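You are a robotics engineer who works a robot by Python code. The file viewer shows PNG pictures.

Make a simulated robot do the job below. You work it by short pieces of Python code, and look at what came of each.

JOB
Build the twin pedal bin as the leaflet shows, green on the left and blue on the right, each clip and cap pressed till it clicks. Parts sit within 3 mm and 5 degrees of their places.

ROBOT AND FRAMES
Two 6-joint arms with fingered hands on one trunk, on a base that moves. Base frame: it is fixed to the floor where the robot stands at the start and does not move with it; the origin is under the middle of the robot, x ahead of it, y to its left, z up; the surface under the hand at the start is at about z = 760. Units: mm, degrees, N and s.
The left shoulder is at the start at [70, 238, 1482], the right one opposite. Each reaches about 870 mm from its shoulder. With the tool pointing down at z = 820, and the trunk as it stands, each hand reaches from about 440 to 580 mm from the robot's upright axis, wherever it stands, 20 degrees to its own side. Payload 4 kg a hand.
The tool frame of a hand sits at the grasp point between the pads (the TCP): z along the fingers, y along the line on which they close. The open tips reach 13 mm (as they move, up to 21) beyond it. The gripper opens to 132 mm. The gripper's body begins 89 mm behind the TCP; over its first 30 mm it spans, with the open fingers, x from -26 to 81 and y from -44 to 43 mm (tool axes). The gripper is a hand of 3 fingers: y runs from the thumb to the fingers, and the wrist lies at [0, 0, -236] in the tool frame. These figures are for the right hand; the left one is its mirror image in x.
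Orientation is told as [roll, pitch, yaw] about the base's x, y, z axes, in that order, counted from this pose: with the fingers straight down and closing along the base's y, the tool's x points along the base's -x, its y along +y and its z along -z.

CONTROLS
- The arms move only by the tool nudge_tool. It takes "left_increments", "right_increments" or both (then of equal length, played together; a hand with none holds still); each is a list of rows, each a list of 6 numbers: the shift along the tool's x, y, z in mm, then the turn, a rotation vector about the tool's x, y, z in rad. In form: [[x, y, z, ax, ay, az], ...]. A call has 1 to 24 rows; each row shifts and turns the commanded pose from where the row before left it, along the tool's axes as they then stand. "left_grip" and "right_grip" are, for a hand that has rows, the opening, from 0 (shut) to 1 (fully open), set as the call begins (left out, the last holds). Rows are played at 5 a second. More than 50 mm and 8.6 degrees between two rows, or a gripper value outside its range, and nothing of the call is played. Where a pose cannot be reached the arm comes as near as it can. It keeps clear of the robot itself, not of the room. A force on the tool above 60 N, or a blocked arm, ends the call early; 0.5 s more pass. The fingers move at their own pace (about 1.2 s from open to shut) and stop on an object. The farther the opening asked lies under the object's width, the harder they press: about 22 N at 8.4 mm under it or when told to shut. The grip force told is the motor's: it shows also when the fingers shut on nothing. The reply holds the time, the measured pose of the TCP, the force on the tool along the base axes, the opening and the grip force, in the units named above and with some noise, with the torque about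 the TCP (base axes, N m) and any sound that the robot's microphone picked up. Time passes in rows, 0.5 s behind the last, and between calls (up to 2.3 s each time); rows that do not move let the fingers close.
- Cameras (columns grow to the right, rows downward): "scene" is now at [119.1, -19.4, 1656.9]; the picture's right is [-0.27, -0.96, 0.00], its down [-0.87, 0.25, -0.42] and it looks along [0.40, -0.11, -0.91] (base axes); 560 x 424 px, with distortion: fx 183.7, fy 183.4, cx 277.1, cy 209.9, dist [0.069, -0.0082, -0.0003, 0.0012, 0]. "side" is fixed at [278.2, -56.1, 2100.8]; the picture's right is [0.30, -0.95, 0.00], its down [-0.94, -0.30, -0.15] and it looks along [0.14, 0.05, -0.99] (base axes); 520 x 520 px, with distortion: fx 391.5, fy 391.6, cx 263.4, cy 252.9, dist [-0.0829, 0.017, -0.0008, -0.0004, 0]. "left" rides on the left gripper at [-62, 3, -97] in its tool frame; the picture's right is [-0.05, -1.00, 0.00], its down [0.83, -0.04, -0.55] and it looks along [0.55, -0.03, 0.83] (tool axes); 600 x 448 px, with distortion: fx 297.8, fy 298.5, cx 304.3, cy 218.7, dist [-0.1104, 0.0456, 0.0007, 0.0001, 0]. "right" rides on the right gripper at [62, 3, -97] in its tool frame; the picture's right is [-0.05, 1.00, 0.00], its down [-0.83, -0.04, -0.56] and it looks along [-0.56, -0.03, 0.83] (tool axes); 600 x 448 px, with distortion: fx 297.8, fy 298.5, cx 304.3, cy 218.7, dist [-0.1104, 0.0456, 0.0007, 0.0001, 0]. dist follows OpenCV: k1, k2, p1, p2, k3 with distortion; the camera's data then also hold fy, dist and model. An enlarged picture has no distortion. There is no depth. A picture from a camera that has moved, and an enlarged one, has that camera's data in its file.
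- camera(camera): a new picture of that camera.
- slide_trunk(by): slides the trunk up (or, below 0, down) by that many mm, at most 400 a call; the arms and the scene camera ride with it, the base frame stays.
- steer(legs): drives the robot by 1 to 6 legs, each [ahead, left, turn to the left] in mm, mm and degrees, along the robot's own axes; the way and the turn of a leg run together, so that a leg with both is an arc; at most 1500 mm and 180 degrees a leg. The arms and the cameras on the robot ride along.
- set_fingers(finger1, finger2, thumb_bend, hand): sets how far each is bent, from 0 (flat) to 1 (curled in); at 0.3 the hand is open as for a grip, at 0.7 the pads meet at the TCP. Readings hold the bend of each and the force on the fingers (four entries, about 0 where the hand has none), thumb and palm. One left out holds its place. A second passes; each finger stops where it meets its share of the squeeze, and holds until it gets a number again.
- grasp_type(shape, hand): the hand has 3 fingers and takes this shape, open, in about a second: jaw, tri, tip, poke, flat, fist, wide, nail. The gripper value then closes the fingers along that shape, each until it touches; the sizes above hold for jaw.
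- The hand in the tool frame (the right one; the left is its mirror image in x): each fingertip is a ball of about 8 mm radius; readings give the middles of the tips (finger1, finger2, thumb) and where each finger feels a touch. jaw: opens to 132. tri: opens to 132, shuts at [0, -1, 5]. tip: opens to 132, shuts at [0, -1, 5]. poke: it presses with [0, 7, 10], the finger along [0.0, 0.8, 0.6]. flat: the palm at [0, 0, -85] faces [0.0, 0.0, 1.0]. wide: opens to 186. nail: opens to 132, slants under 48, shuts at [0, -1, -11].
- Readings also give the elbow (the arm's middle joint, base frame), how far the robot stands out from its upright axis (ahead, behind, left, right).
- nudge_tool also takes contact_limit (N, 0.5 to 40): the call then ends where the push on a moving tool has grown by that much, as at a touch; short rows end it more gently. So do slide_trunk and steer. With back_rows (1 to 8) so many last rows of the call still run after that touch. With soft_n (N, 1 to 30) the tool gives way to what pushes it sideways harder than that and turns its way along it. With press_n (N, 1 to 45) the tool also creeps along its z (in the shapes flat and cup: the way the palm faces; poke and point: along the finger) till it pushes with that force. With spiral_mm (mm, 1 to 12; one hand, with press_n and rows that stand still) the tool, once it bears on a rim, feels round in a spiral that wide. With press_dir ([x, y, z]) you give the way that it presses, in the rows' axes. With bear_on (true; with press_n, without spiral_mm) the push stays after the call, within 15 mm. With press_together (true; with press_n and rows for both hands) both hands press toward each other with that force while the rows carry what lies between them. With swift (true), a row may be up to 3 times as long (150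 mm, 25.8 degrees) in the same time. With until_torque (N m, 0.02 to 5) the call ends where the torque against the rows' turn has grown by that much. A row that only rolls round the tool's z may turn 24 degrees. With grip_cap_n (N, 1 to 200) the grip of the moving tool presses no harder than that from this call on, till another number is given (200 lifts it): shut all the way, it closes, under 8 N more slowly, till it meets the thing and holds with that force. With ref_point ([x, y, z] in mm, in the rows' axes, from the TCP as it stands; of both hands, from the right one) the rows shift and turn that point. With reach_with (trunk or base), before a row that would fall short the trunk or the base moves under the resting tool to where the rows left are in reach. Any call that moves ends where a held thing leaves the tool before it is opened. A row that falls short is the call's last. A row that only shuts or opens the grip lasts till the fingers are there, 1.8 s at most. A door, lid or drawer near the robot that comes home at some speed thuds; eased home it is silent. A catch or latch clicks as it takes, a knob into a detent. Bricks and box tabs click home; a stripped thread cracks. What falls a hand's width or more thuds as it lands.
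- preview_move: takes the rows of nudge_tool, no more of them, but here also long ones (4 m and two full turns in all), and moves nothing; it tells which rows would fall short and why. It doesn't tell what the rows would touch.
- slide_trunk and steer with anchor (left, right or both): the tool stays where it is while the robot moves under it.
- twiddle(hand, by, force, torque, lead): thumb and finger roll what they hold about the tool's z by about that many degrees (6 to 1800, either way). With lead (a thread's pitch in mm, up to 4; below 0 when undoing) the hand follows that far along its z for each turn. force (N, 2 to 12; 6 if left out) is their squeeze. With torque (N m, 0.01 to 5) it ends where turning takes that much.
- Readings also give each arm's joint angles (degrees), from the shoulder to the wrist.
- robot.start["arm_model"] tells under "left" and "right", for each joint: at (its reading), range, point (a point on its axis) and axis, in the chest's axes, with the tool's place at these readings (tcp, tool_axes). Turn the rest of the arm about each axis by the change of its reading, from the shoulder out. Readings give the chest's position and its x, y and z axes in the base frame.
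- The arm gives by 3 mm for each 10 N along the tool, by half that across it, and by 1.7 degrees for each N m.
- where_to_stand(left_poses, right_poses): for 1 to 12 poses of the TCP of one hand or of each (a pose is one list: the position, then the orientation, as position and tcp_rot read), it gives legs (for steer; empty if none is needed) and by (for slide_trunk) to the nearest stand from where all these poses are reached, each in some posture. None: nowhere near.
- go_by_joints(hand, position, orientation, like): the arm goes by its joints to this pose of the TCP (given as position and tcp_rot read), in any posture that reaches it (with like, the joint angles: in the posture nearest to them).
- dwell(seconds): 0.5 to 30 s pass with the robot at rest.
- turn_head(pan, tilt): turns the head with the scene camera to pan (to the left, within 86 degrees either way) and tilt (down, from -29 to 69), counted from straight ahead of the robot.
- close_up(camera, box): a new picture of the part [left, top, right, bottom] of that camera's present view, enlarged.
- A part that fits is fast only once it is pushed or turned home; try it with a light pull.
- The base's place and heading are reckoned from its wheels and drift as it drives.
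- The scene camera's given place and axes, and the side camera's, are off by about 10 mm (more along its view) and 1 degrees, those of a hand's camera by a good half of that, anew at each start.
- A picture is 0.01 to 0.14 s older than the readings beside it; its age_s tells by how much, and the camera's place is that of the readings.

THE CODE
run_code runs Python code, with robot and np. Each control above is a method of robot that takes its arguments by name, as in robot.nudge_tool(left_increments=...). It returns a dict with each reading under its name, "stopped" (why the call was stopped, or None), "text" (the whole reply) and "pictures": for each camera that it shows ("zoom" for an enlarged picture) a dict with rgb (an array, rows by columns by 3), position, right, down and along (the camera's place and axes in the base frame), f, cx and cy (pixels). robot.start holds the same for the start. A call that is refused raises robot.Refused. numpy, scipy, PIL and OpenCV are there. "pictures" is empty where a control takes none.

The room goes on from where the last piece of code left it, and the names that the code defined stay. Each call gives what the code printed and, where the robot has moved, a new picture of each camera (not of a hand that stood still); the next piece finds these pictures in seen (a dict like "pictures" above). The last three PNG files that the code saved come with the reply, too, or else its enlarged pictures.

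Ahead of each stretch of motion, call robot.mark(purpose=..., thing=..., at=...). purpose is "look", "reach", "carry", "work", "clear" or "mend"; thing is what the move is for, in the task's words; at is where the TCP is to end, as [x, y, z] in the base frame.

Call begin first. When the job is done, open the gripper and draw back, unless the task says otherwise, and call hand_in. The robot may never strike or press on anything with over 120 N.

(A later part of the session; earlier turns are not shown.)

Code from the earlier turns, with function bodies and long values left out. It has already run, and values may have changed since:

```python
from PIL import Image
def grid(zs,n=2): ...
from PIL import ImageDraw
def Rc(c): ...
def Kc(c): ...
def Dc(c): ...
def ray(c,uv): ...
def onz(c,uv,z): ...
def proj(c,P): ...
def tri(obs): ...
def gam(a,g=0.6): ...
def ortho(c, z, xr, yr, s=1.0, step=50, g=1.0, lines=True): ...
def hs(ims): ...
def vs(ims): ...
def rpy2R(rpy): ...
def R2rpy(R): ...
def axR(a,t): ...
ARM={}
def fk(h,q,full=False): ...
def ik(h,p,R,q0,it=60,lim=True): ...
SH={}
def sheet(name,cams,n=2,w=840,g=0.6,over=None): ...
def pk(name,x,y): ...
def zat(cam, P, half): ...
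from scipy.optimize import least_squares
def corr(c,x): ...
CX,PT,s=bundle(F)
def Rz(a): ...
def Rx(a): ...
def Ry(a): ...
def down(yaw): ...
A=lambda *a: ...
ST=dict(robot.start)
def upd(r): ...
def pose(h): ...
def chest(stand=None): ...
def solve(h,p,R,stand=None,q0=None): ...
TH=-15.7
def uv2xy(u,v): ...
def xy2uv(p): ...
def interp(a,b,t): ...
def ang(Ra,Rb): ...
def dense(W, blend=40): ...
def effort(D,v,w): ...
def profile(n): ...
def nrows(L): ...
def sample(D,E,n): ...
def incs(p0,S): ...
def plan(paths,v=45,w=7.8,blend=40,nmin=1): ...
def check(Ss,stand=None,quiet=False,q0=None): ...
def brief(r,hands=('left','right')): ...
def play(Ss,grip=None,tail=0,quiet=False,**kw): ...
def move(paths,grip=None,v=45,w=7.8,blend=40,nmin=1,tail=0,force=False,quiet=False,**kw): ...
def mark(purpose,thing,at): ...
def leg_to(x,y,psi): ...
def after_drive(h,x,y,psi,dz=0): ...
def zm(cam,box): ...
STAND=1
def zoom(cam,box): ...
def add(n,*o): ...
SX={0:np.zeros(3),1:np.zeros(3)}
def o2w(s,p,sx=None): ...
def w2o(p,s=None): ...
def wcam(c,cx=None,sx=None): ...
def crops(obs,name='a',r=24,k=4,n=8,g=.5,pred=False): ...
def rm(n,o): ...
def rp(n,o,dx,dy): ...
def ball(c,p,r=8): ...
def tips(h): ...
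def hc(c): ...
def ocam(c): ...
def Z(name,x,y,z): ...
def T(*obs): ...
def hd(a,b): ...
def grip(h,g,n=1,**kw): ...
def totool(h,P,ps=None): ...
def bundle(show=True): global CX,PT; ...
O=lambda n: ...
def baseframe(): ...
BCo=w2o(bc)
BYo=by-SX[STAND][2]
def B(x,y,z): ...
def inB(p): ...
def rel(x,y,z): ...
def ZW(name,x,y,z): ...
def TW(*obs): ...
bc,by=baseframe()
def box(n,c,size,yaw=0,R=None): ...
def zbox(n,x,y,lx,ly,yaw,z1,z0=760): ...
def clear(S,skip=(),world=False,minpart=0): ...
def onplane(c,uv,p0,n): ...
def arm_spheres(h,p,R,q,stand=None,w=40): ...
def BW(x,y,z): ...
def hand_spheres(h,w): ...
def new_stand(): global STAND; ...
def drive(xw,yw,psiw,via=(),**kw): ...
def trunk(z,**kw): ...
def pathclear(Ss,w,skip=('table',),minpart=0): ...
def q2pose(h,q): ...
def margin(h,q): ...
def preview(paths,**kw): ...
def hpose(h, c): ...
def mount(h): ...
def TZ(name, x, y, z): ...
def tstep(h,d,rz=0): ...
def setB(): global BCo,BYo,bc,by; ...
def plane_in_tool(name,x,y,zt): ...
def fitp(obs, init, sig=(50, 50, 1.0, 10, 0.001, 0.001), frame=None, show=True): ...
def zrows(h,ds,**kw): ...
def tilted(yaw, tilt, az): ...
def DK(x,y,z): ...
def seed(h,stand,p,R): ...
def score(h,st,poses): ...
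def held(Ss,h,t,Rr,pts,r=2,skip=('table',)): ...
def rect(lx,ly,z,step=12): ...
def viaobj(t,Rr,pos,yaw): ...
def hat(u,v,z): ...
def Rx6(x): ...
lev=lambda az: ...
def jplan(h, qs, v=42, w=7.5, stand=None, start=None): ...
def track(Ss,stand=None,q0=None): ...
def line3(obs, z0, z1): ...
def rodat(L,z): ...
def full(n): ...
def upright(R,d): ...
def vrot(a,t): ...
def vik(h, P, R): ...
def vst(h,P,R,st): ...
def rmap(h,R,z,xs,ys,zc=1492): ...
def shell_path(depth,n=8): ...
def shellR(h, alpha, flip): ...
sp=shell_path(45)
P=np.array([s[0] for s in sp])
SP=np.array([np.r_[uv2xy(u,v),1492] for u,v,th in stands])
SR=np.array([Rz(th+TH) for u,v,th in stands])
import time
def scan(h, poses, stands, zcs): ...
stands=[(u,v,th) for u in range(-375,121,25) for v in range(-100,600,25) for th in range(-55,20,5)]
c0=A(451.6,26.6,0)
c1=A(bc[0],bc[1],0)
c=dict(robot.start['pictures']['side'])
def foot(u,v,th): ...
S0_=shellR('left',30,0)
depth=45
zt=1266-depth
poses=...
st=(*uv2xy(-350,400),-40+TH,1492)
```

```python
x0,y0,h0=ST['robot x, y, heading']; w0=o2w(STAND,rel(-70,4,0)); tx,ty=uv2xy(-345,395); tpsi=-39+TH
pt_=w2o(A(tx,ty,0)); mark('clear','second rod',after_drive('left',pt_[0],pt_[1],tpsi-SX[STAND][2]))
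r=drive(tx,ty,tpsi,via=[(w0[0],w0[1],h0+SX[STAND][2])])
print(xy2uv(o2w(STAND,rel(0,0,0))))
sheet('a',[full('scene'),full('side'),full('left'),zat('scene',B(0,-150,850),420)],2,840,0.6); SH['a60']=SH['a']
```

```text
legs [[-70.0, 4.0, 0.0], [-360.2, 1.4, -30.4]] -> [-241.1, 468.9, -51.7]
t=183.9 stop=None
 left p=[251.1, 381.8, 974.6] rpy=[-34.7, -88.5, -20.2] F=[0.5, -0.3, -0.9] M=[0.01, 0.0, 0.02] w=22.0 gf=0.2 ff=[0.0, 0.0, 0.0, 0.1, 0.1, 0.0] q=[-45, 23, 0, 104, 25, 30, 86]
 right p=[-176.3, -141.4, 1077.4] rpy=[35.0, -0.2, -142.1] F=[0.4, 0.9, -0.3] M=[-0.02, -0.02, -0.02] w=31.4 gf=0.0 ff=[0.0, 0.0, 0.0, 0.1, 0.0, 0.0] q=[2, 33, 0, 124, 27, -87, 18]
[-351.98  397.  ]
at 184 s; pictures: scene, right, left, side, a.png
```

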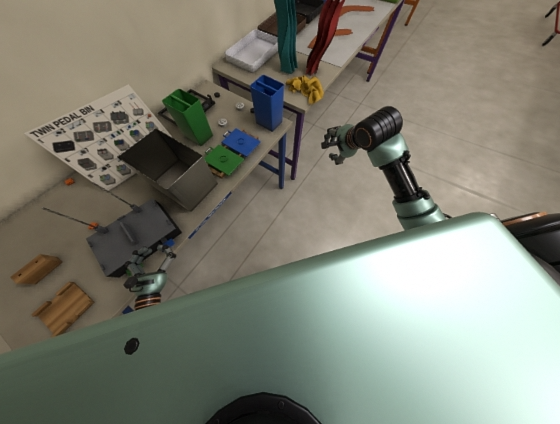

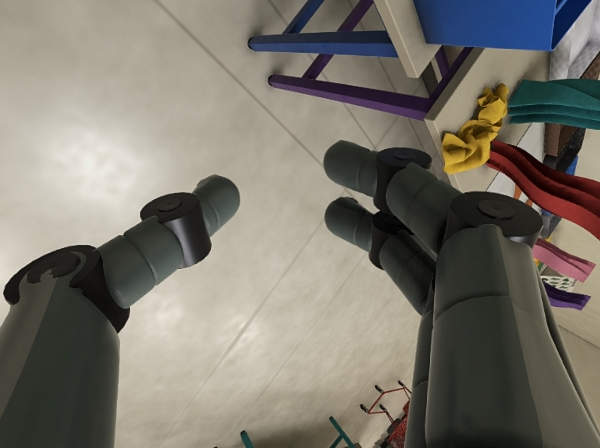

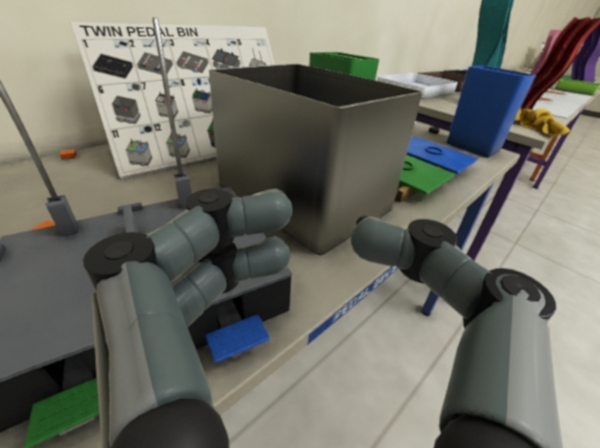

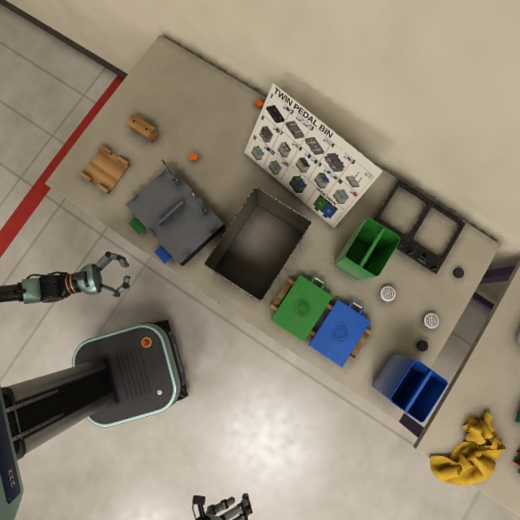

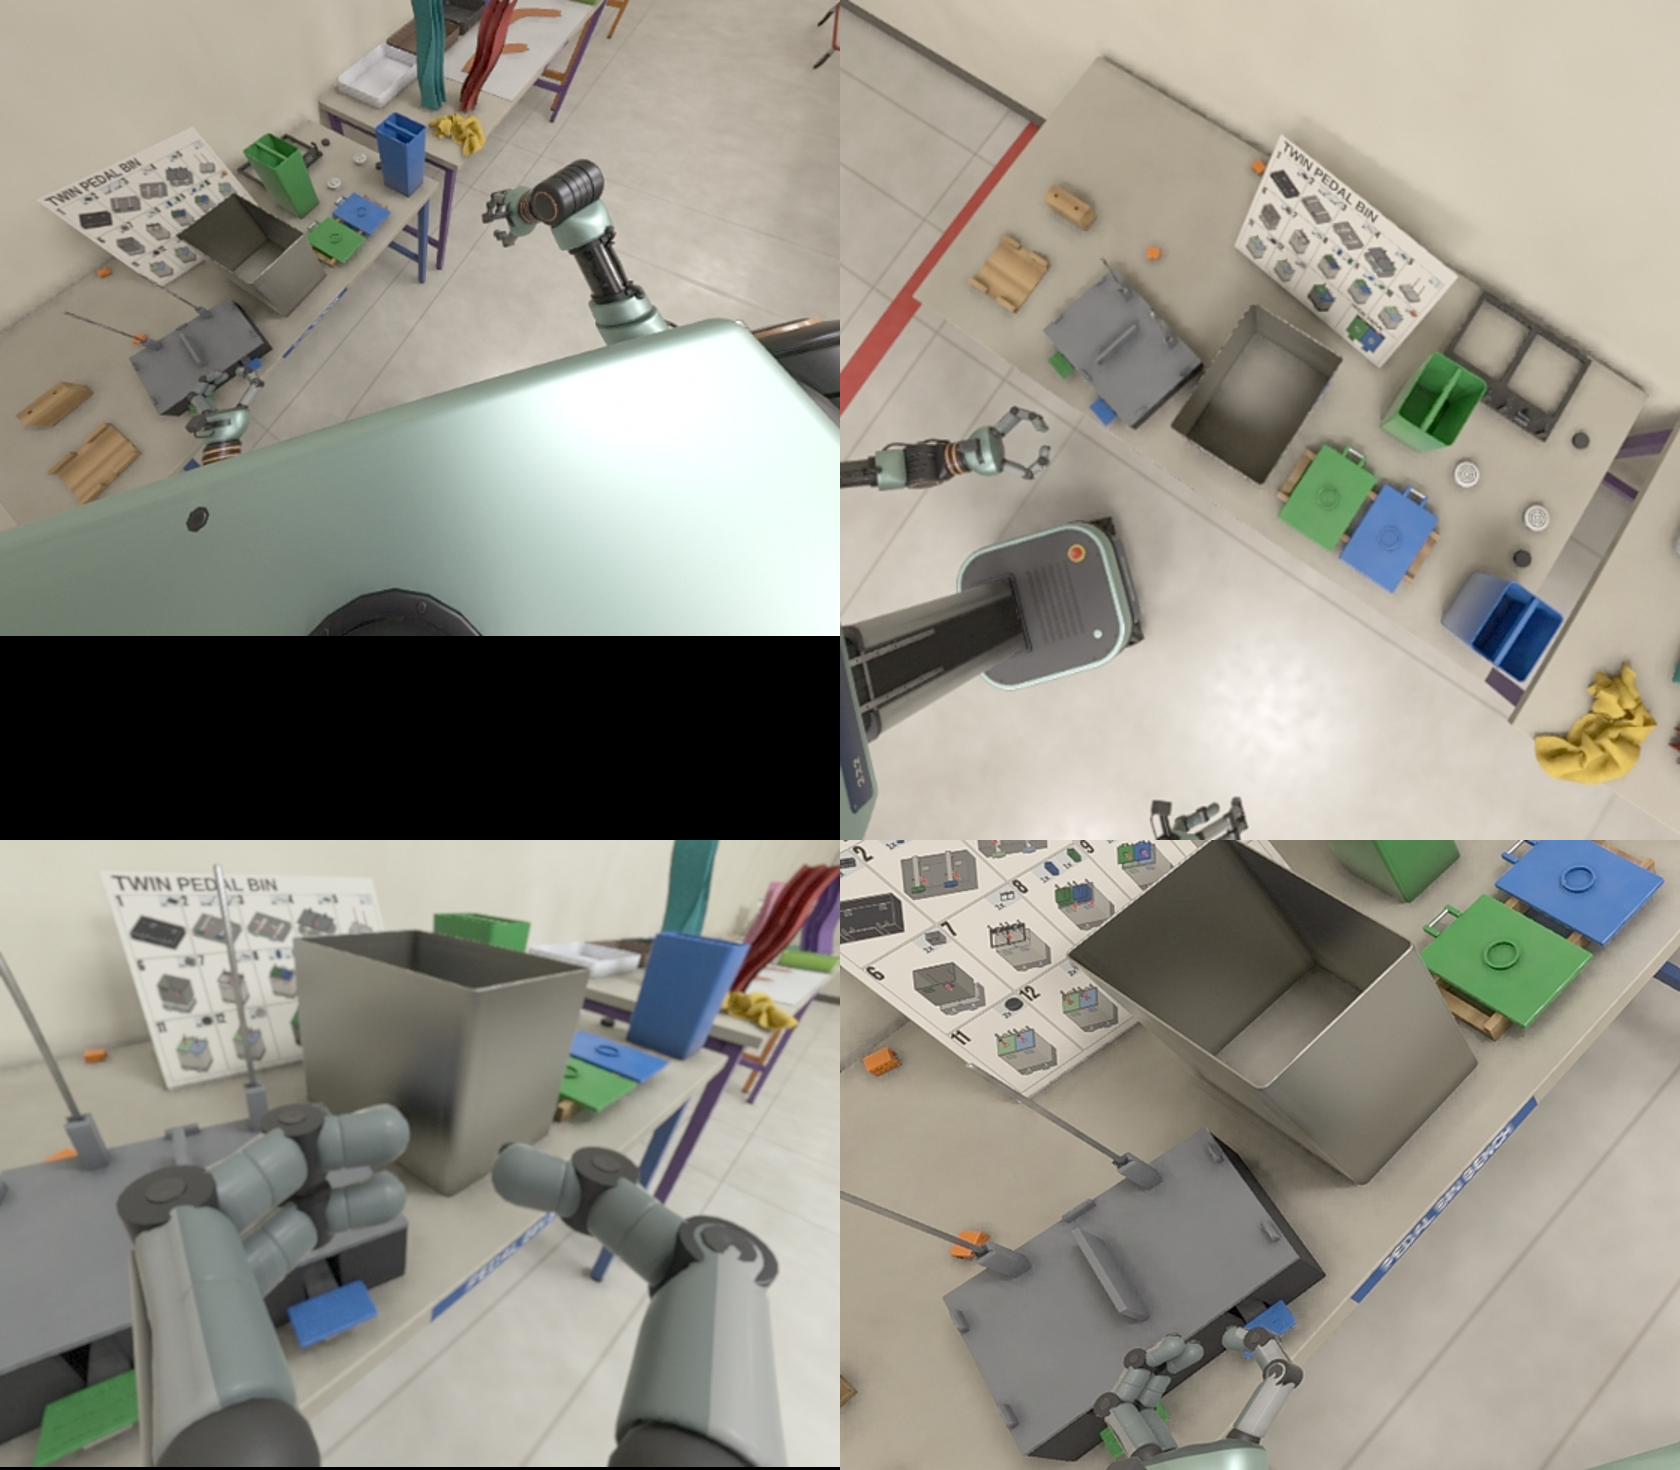

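```python
def landmarks(name,items,half=45,n=5,w=330):
    # enlarged pictures centred on known points, with the predicted place marked
    cams=[]; 
    for cam_,nm in items:
        c=full(cam_); P=O(nm) if cam_!='side' else PT[nm]
        # raw projection of the corrected prediction
        uv=proj(wcam(c),PT[nm])[0]; H,W=c['rgb'].shape[:2]; hp=W/12
        if not(0<uv[0]<W and 0<uv[1]<H): print('out of view',cam_,nm); continue
        x0=np.clip(uv[0]-hp,0,W-2*hp); y0=np.clip(uv[1]-hp*H/W,0,H-2*hp*H/W)
        z=zm(cam_,[int(x0),int(y0),int(x0+2*hp),int(y0+2*hp*H/W)]); z['nm']=nm; cams.append(z)
    sheet('a',cams,n,w,0.55); SH[name]=SH['a']
    im=Image.open('a.png').convert('RGB'); d=ImageDraw.Draw(im)
    for c,s,x0,y0,w_,h_ in SH[name]:
        u,v=(proj(wcam(c),PT[c['nm']])[0]+.5)*s-.5+A(x0,y0)
        d.ellipse([u-3,v-3,u+3,v+3],outline=(255,0,255)); d.text((x0+3,y0+3),'%s %s (%d,%d)'%(c['cam'],c['nm'],u,v),fill=(255,255,0))
    im.save('a.png')
landmarks('a61',[('scene',n) for n in ('leafTL','leafTR','leafBL','d2BL','d2BR','gring','bring','cap1','cap2','gL')]+[('left',n) for n in ('leafTL','leafTR','leafBL','gL','bring')],n=4,w=420)
```

```text
at 184 s; pictures: a.png
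```

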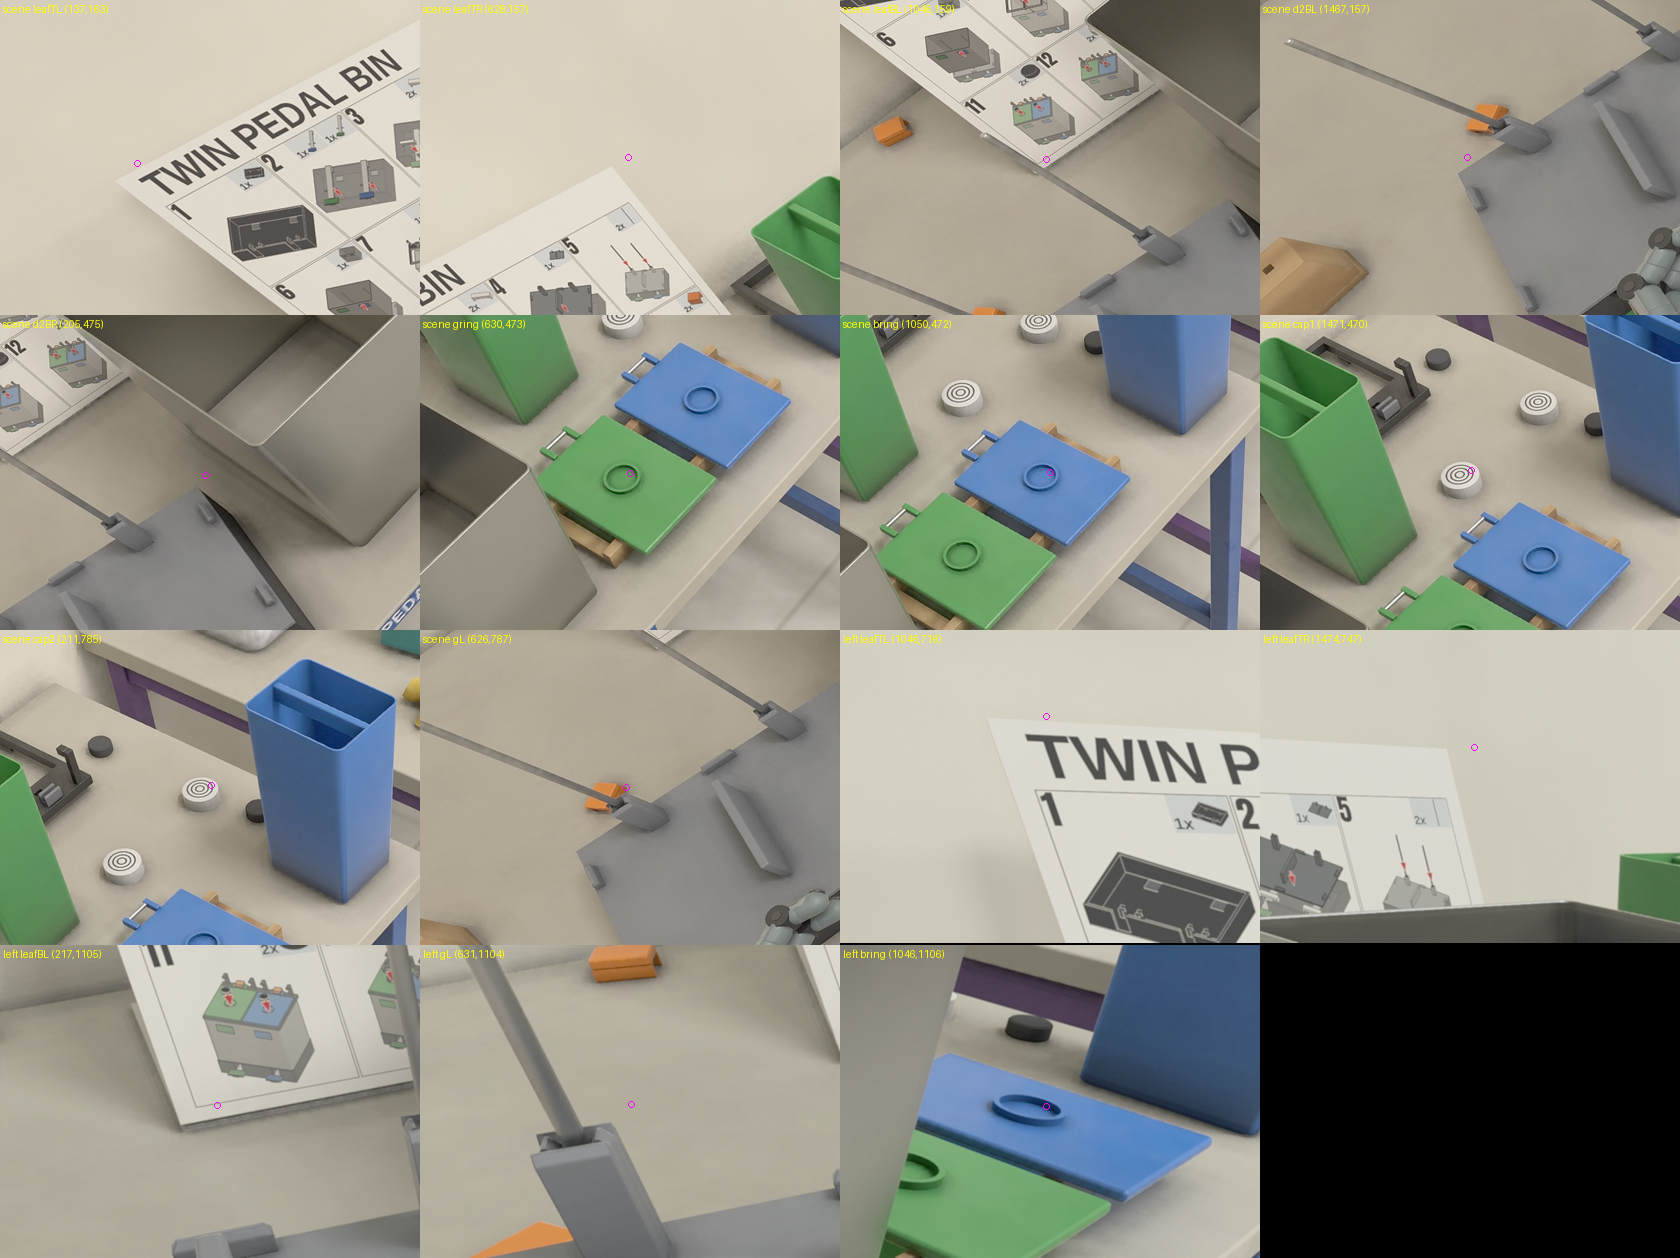

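```python
for n,o in dict(leafTL=[(116,181),(988,717)],leafTR=[(613,167),(1446,749)],leafBL=[(1037,167),(183,1123)],d2BL=[(1458,174)],d2BR=[(198,488)],gring=[(621,477)],bring=[(1040,475),(1028,1106)],cap1=[(1460,475)],cap2=[(200,789)],gL=[(618,803),(573,1137)]).items():
    for x in o: add(n,('a61',)+x)
t0=time.time(); bundle(); setB(); print(time.time()-t0, bc,by,BCo,BYo, xy2uv(o2w(STAND,rel(0,0,0))))
```

```text
side [-4.74 -3.56  3.75 -0.54 -0.38 -0.81] +- [1.61 1.7  0.87 0.07 0.06 0.06]
scene [ 5.82 -5.16 -3.3   0.1  -0.61  0.13] +- [0.85 1.05 0.72 0.06 0.05 0.05]
left [ -6.63  -2.73 -12.82   0.03   0.31   0.43] +- [0.42 0.47 0.49 0.07 0.06 0.05]
right [7.42 4.13 9.36 0.31 0.29 0.24] +- [0.55 0.71 0.76 0.11 0.1  0.08]
stand 5 [15.3   8.18 -3.44] rms 0.81 pose noise max [0.47 0.38 0.71 0.07 0.07 0.08]
 outlier ('leafb', ('a18', 516, 129)) [3.1  0.52]
 outlier ('deckBL', ('a27', 152, 326)) [-0.46  4.17]
 outlier ('blkFR', ('b0', 1439, 428)) [-0.95 -3.49]
 outlier ('lugB', ('a30', 447, 57)) [0.33 3.22]
 outlier ('bring', ('a2', 1239, 953)) [1.56 3.89]
 outlier ('leafBL', ('a61', 1037, 167)) [-0.35  8.55]
4.3095924854278564 [482.57 339.11 818.37] -28.356925813736428 [474.27 373.62 818.37] -24.921742672077723 [-346.48  398.17]
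at 184 s; pictures: none, as the robot has not moved
```

```python
rm('leafBL',('a61',1037,167))
shc=np.mean([PT[n] for n in ('shBL','shBR','shFL','shFR')],0); print(shc,[np.round(PT[n]) for n in ('shBL','shBR','shFL','shFR')])
dpsi=-SX[STAND][2]
S0_=shellR('left',30,0); zc=ST['chest position'][2]
ph=w2o(A(451.6,26.6,1221-(1492-zc))); Rh=Rz(75.4+dpsi)@S0_
q,mg=vst('left',ph,Rh,None); print(np.round(q),mg)
qh=q[0,0]
qm=A(-5,14,0,100,5,-25,105)
Ss=jplan('left',[qm,qh]); check(Ss); pathclear(Ss,150)
print(np.round([s[0] for s in Ss['left']]).T)
k=Ss['left']; a={'left_increments':incs(pose('left'),k[:24])}; print(robot.preview_move(**a)['text'][:600])
```

```text
[455.59  28.27 969.86] [array([612.,  88., 970.]), array([ 563., -100.,  970.]), array([348., 156., 970.]), array([299., -32., 970.])]
[[[ 60.  -2.   0.  48. -21. -85. 130.]
  [ 60.  -2.   0.  48. 159.  85. -50.]]] [[18.88  4.62]]
left rows 16 margins [24, 29, 30, 28, 27, 25, 24, 22, 20, 18, 18, 18, 19, 19, 19, 19] dq 9 q [ 60.  -2.   0.  48. -21. -85. 130.]
left clearance [('shell', (33, 0, 5)), ('rodR', (55, 1, 7)), ('rib', (103, 0, 2)), ('bin', (111, 0, 2))]
[[ 257.  272.  292.  314.  339.  363.  387.  413.  440.  461.  474.  481.  481.  474.  466.  462.]
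 [ 367.  336.  301.  269.  239.  211.  186.  163.  141.  123.  107.   92.   79.   67.   61.   60.]
 [ 971.  964.  961.  963.  972.  986. 1006. 1025. 1038. 1046. 1053. 1063. 1077. 1099. 1119. 1128.]]
every row is in reach
left fingertips at the last pose, as now bent (base frame): [[472.0, 77.0, 1143.0], [452.0, 81.0, 1130.0], [453.0, 38.0, 1138.0]]
at 184 s; pictures: scene, side
```

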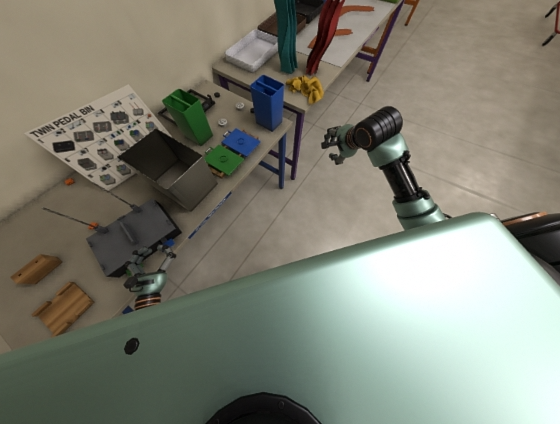

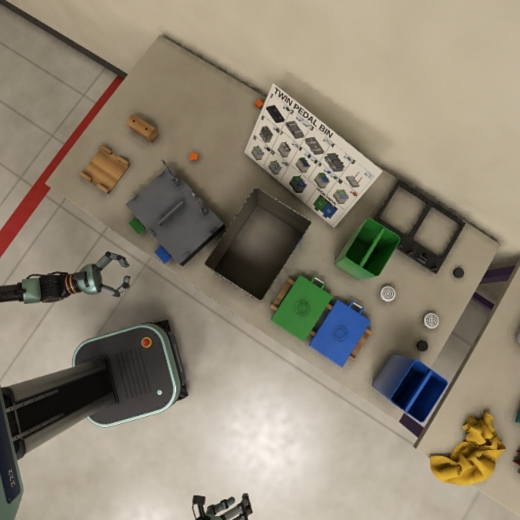

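```python
ph=w2o(A(453.5,27.5,1221-(1492-zc))); qh=vst('left',ph,Rh,None)[0][0,0]
Ss=jplan('left',[A(0,15,0,108,4,-22,105),qh]); check(Ss); pathclear(Ss,150)
print(np.round([s[0] for s in Ss['left']]).T)
mark('reach','shell',ph)
r=upd(robot.grasp_type(shape='wide',hand='left')); print(r['left_fingertips'],r['left_gripper_width'])
Ss=jplan('left',[A(0,15,0,108,4,-22,105),qh]); Ss['left'][-1]=(ph,Rh)
r=play(Ss,grip={'left':0.74}); print(r['left_fingertips'],ph)
sheet('a',[full('left'),zat('side',shc,230),zat('scene',w2o(shc)+A(0,0,40),300)],2,840,0.6); SH['a62']=SH['a']
```

```text
left rows 20 margins [24, 28, 31, 30, 29, 28, 27, 26, 25, 23, 21, 20, 20, 20, 20, 20, 20, 19, 19, 19] dq 9 q [ 60.  -2.   0.  47. -20. -85. 130.]
left clearance [('rodR', (85, 0, 6)), ('shell', (105, 0, 5)), ('rib', (129, 0, 0)), ('bin', (141, 0, 0))]
[[ 256.  269.  285.  303.  322.  341.  361.  381.  399.  424.  453.  475.  490.  500.  503.  500.  492.  480.  469.  464.]
 [ 367.  336.  302.  269.  240.  212.  188.  167.  149.  131.  115.  102.   91.   82.   74.   67.   63.   60.   60.   61.]
 [ 979.  991. 1005. 1022. 1042. 1064. 1089. 1117. 1148. 1174. 1185. 1182. 1174. 1163. 1152. 1142. 1134. 1129. 1128. 1128.]]
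[[-12.7, 99.1, -10.1], [11.6, 98.7, -9.7], [-0.4, -99.1, -13.4]] 183.5
t=190.3 stop=None
 left p=[464.7, 62.1, 1129.3] rpy=[0.1, -30.1, -11.3] F=[0.2, 0.7, -0.6] M=[0.04, 0.0, 0.05] w=136.3 gf=0.0 ff=[0.1, 0.0, 0.0, 0.0, 0.0, 0.0] q=[58, -2, 0, 53, -20, -87, 128]
 NOTE left joints allow a turn about the tool's z of: [300.0, -40.0]
[[-11.2, 77.1, 3.6], [12.3, 77.1, 4.0], [0.4, -78.4, 2.8]] [ 463.92   60.84 1128.5 ]
at 190 s; pictures: scene, left, side, a.png
```

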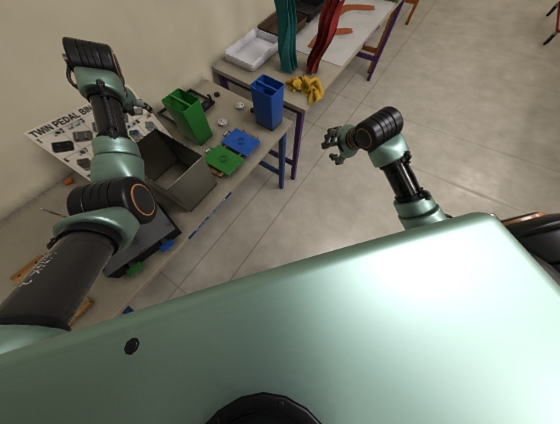

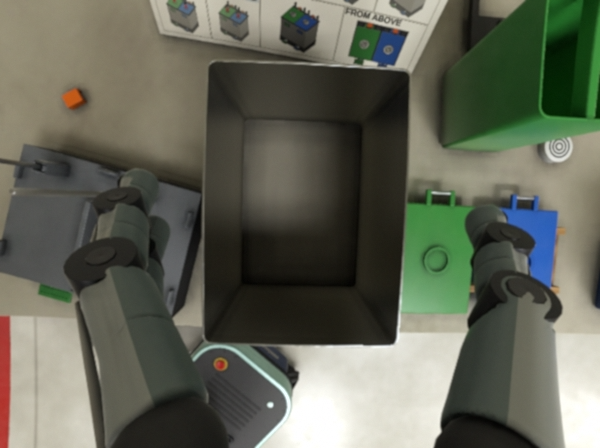

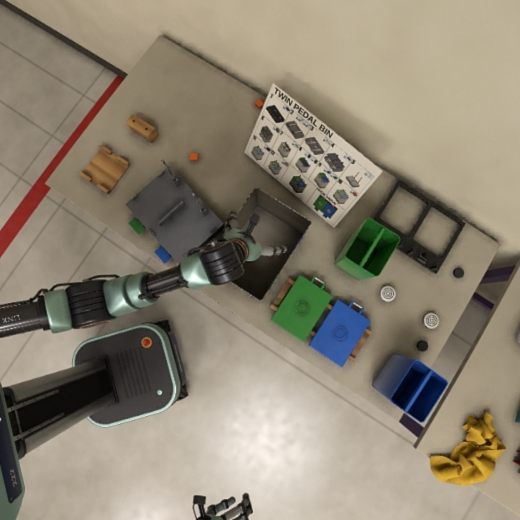

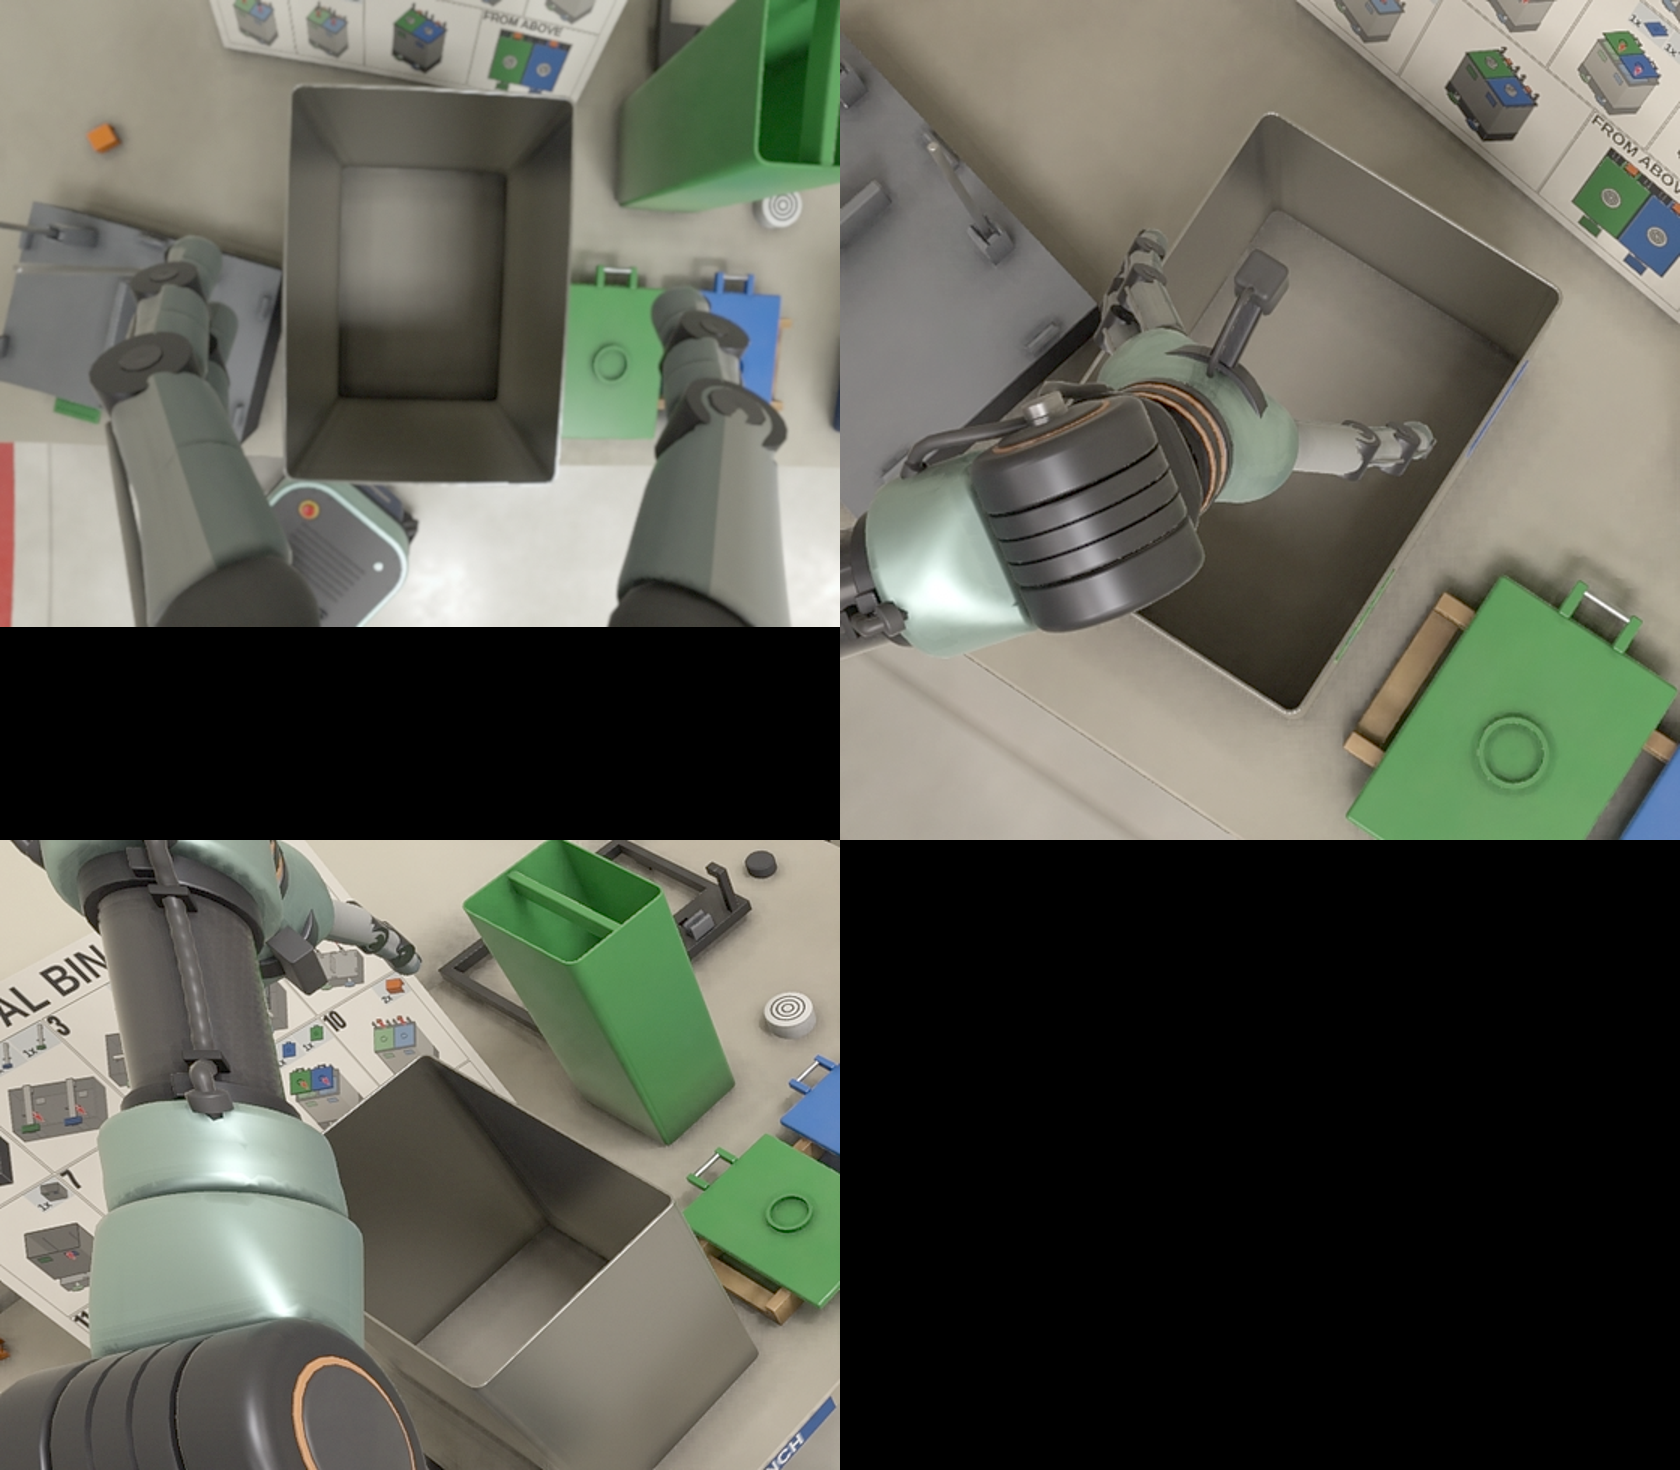

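```python
def fitrect(P,init):
    P=np.array(P)[:,:2]
    def res(x):
        d=np.abs((P-x[:2])@Rz(x[2])[:2,:2])-x[3:5]/2
        return np.r_[d.max(1),(x-init)*0.001]
    s=least_squares(res,np.array(init,float)); print('rect',s.x,'res',np.round(s.fun[:-5],1)); return s.x
rim=[Z('a62',x,y,970) for x,y in ((291,115),(286,300),(287,455),(573,125),(568,300),(558,455),(320,87),(545,97),(315,480),(530,481))]
xr=fitrect(rim,[464,61,-11,279,198])
print([np.round(Z('a62',x,y,760),1) for x,y in ((342,167),(506,174),(497,401),(339,397))],np.mean([Z('a62',x,y,760) for x,y in ((342,167),(506,174),(497,401),(339,397))],0))
rim2=[Z('a62',x,y,970) for x,y in ((1245,149),(1180,247),(1300,126),(1535,273),(1540,330),(1320,680),(1260,695),(1150,625))]
xr2=fitrect(rim2,[464,61,-11,279,198]); print(pose('left')[0])
```

```text
rect [465.88  61.71 -10.71 274.9  196.28] res [-0.3  0.3  0.  -0.1  0.4 -0.3  0.2 -0.2  0.6 -0.6]
[array([620.1, 133.1, 760. ]), array([582.4, -58.6, 760. ]), array([312.6,  -6.6, 760. ]), array([349.7, 183. , 760. ])] [466.23  62.71 760.  ]
rect [465.63  60.87 -10.68 278.55 193.86] res [-0.   0.   0.6 -0.6 -0.4  0.4 -0.1  0.1]
[ 464.7   62.1 1129.3]
at 190 s; pictures: none, as the robot has not moved
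```

```python
print(ST['chest position'])
p,R=pose('left'); mark('reach','shell',A(p[0],p[1],924))
r=trunk(ST['chest position'][2]-(p[2]-924)); brief(r,['left'])
r=grip('left',0.90,2)
p,R=pose('left')
sheet('a',[full('left'),zat('side',shc,200)],2,840,0.6); SH['a63']=SH['a']
```

```text
[-237.7, 466.7, 1399.3]
chest [-236.7, 468.6, 1194.2] None
t=193.5 stop=None
 left p=[465.3, 62.2, 924.1] rpy=[0.1, -30.2, -11.3] F=[0.3, -0.2, 0.3] M=[-0.01, -0.02, 0.0] w=136.3 gf=0.1 ff=[0.0, 0.1, 0.0, 0.1, 0.1, 0.1] q=[58, -2, 0, 52, -20, -87, 128]
t=194.9 stop=None
 left p=[465.0, 61.5, 924.2] rpy=[0.1, -30.1, -11.3] F=[0.2, 1.6, -0.3] M=[-0.01, 0.03, -0.05] w=166.9 gf=0.1 ff=[3.2, 4.0, 0.1, 0.0, 9.2, 0.0] q=[58, -2, 0, 52, -20, -87, 128]
 NOTE left_mean force: [0.05, 0.71, -0.25] | left_touch: [[-11.3, 96.7, -5.3], [12.4, 95.4, -3.7], [0.2, -96.8, -6.3]] | right_mean force: [-0.01, -0.23, 0.08] | left joints allow a turn about the tool's z of: [300.0, -40.0]
  tips [[-11.8, 89.2, -4.6], [11.6, 88.9, -4.3], [0.3, -89.2, -5.6]] bend [0.16, 0.16, 0.02]
at 195 s; pictures: scene, right, left, side, a.png
```

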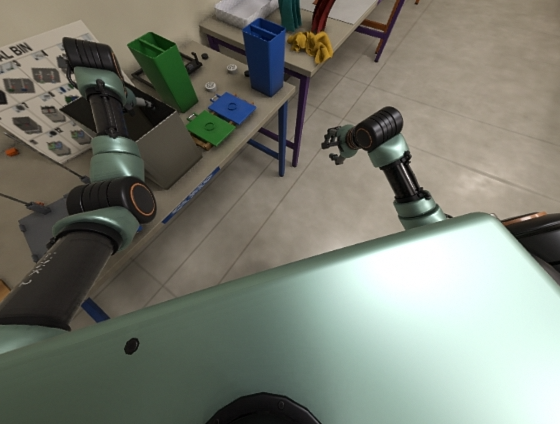

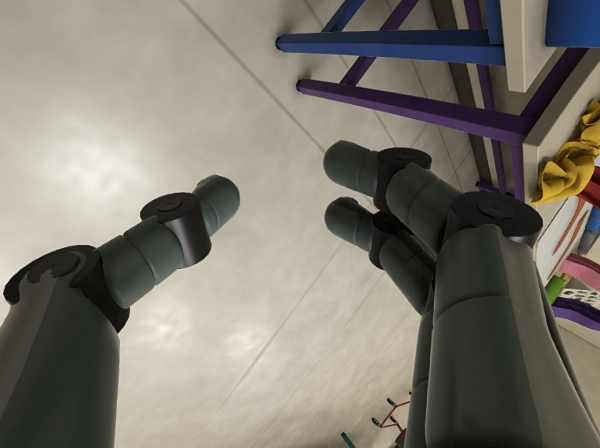

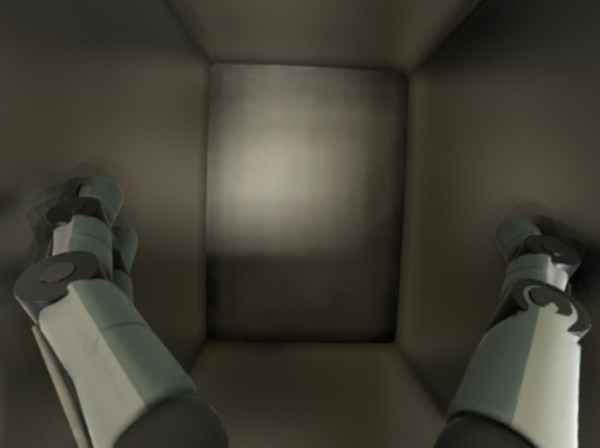

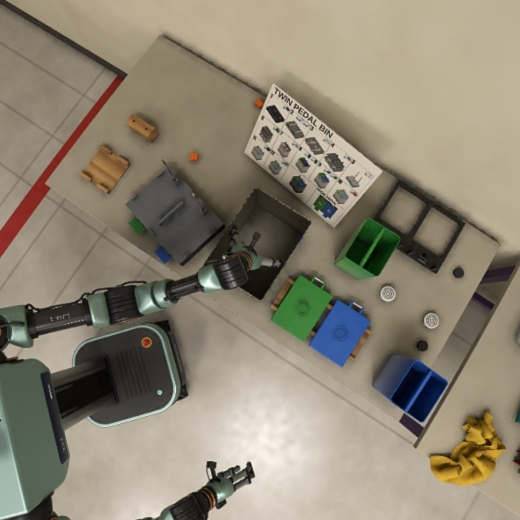

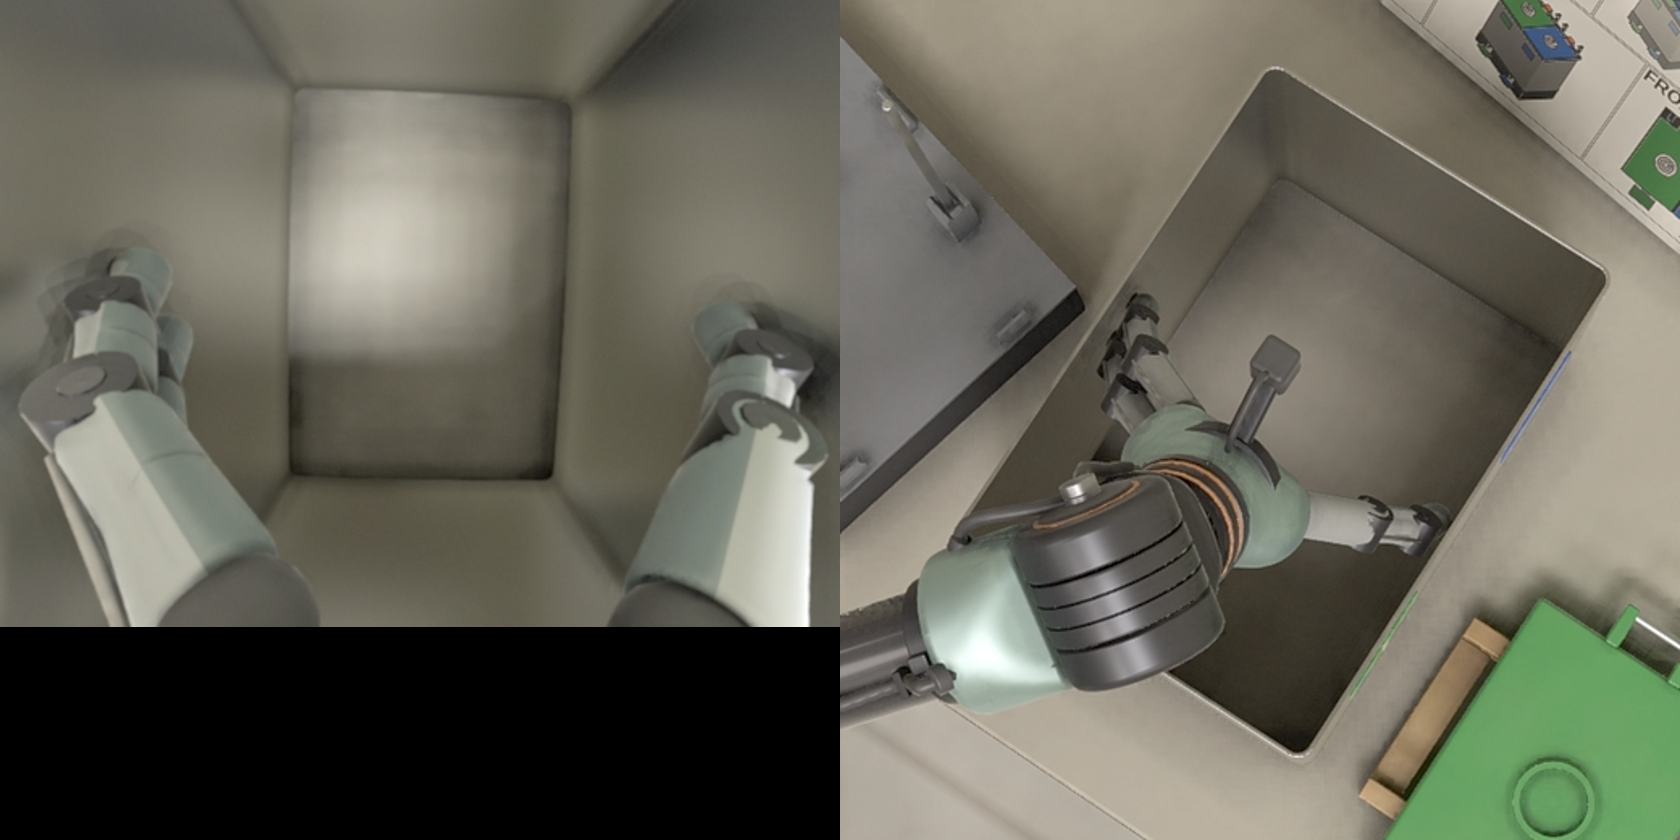

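```python
mark('carry','shell',pose('left')[0])
r=grip('left',0.935,2); print(r['left_touch'])
```

```text
t=197.8 stop=None
 left p=[465.1, 61.9, 924.3] rpy=[0.3, -30.1, -11.4] F=[0.6, 3.0, 0.7] M=[-0.03, 0.01, -0.05] w=167.7 gf=0.2 ff=[5.5, 5.3, 0.0, 0.0, 13.9, 0.1] q=[58, -2, 0, 52, -21, -87, 129]
 NOTE left_mean force: [0.31, -0.01, -0.05] | left_touch: [[-11.1, 96.8, -3.3], [11.8, 96.9, -3.4], [-0.9, -96.9, -5.6]] | right_mean force: [-0.1, 0.17, 0.1] | left joints allow a turn about the tool's z of: [300.0, -40.0]
  tips [[-11.8, 89.2, -4.6], [11.6, 88.9, -4.3], [0.3, -89.2, -5.6]] bend [0.16, 0.16, 0.0]
[[-11.1, 96.8, -3.3], [11.8, 96.9, -3.4], [-0.9, -96.9, -5.6]]
at 198 s; pictures: scene, side
```

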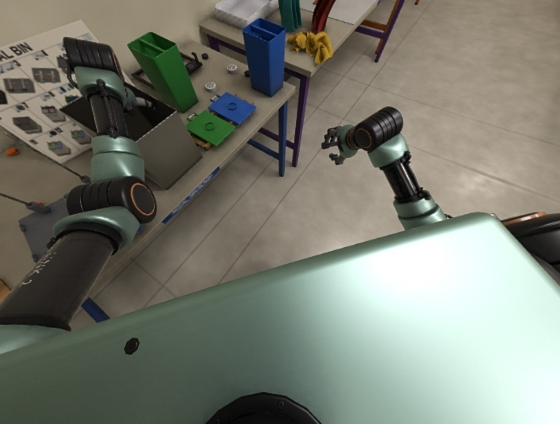

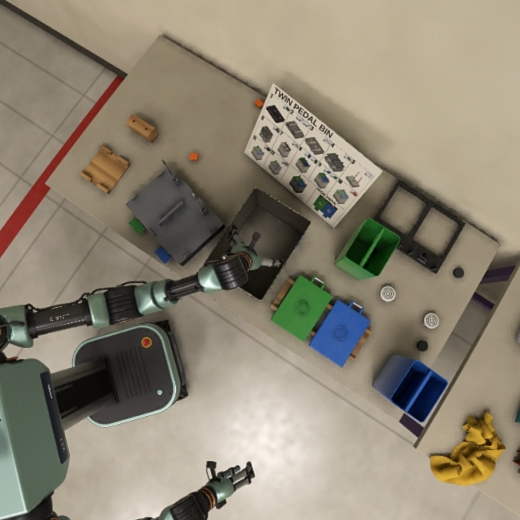

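```python
r=grip('left',1.0,2); print(r['left_touch'])
c1=[zm('left',[190,40,430,130]),zm('left',[190,280,430,370])]
r=trunk(ST['chest position'][2]+15); brief(r,['left']); print(r['left_fingertips'])
c2=[zm('left',[190,40,430,130]),zm('left',[190,280,430,370])]
r=upd(robot.dwell(seconds=1.0)); brief(r,['left'])
c3=[zm('left',[190,40,430,130]),zm('left',[190,280,430,370])]
sheet('a',c1+c2+c3,2,840,0.6); SH['a64']=SH['a']
sheet('b',[zat('scene',w2o(shc)-A(0,0,150),220),zat('side',shc,200)],2,840,0.6); SH['b64']=SH['b']
```

```text
t=204.0 stop=None
 left p=[465.1, 61.6, 924.1] rpy=[0.3, -30.0, -11.4] F=[2.5, -1.6, 0.9] M=[0.02, -0.08, -0.07] w=181.1 gf=0.1 ff=[35.1, 27.2, 0.0, 0.0, 61.1, 0.1] q=[58, -2, 0, 52, -20, -87, 129]
 NOTE left_mean force: [1.76, -1.49, 0.72] | left_touch: [[-9.7, 97.3, 1.5], [13.0, 98.1, 0.5], [0.1, -96.9, -26.6]] | right_mean force: [-0.05, -0.1, 0.03] | left joints allow a turn about the tool's z of: [300.0, -40.0]
  tips [[-12.2, 90.5, -3.6], [12.3, 89.1, -2.7], [-0.5, -87.2, -6.0]] bend [0.14, 0.14, 0.0]
[[-9.7, 97.3, 1.5], [13.0, 98.1, 0.5], [0.1, -96.9, -26.6]]
chest [-236.1, 467.7, 1209.1] None
t=204.9 stop=None
 left p=[465.8, 61.2, 934.3] rpy=[0.2, -29.6, -11.3] F=[0.3, 0.1, -7.8] M=[0.02, 0.03, -0.03] w=181.1 gf=0.1 ff=[30.0, 29.1, 0.1, 0.0, 59.3, 0.0] q=[58, -2, 0, 52, -20, -87, 129]
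 NOTE left_touch: [[-9.4, 98.0, 1.4], [13.0, 97.5, 1.3], [0.0, -96.3, -26.5]]
[[-12.2, 90.5, -3.6], [12.3, 89.1, -2.7], [-0.5, -87.2, -6.0]]
t=206.0 stop=None
 left p=[466.3, 61.1, 935.0] rpy=[0.1, -29.7, -11.2] F=[-0.3, -0.5, -8.0] M=[-0.02, -0.01, -0.01] w=181.1 gf=0.0 ff=[30.2, 28.9, 0.1, 0.0, 59.0, 0.0] q=[58, -2, 0, 52, -20, -87, 129]
 NOTE left_mean force: [0.0, 0.39, -7.84] | left_touch: [[-9.7, 97.9, 1.6], [12.4, 98.3, 0.3], [0.5, -96.1, -27.2]] | right_mean force: [-0.05, -0.28, 0.15]
at 206 s; pictures: scene, right, left, side, a.png, b.png
```

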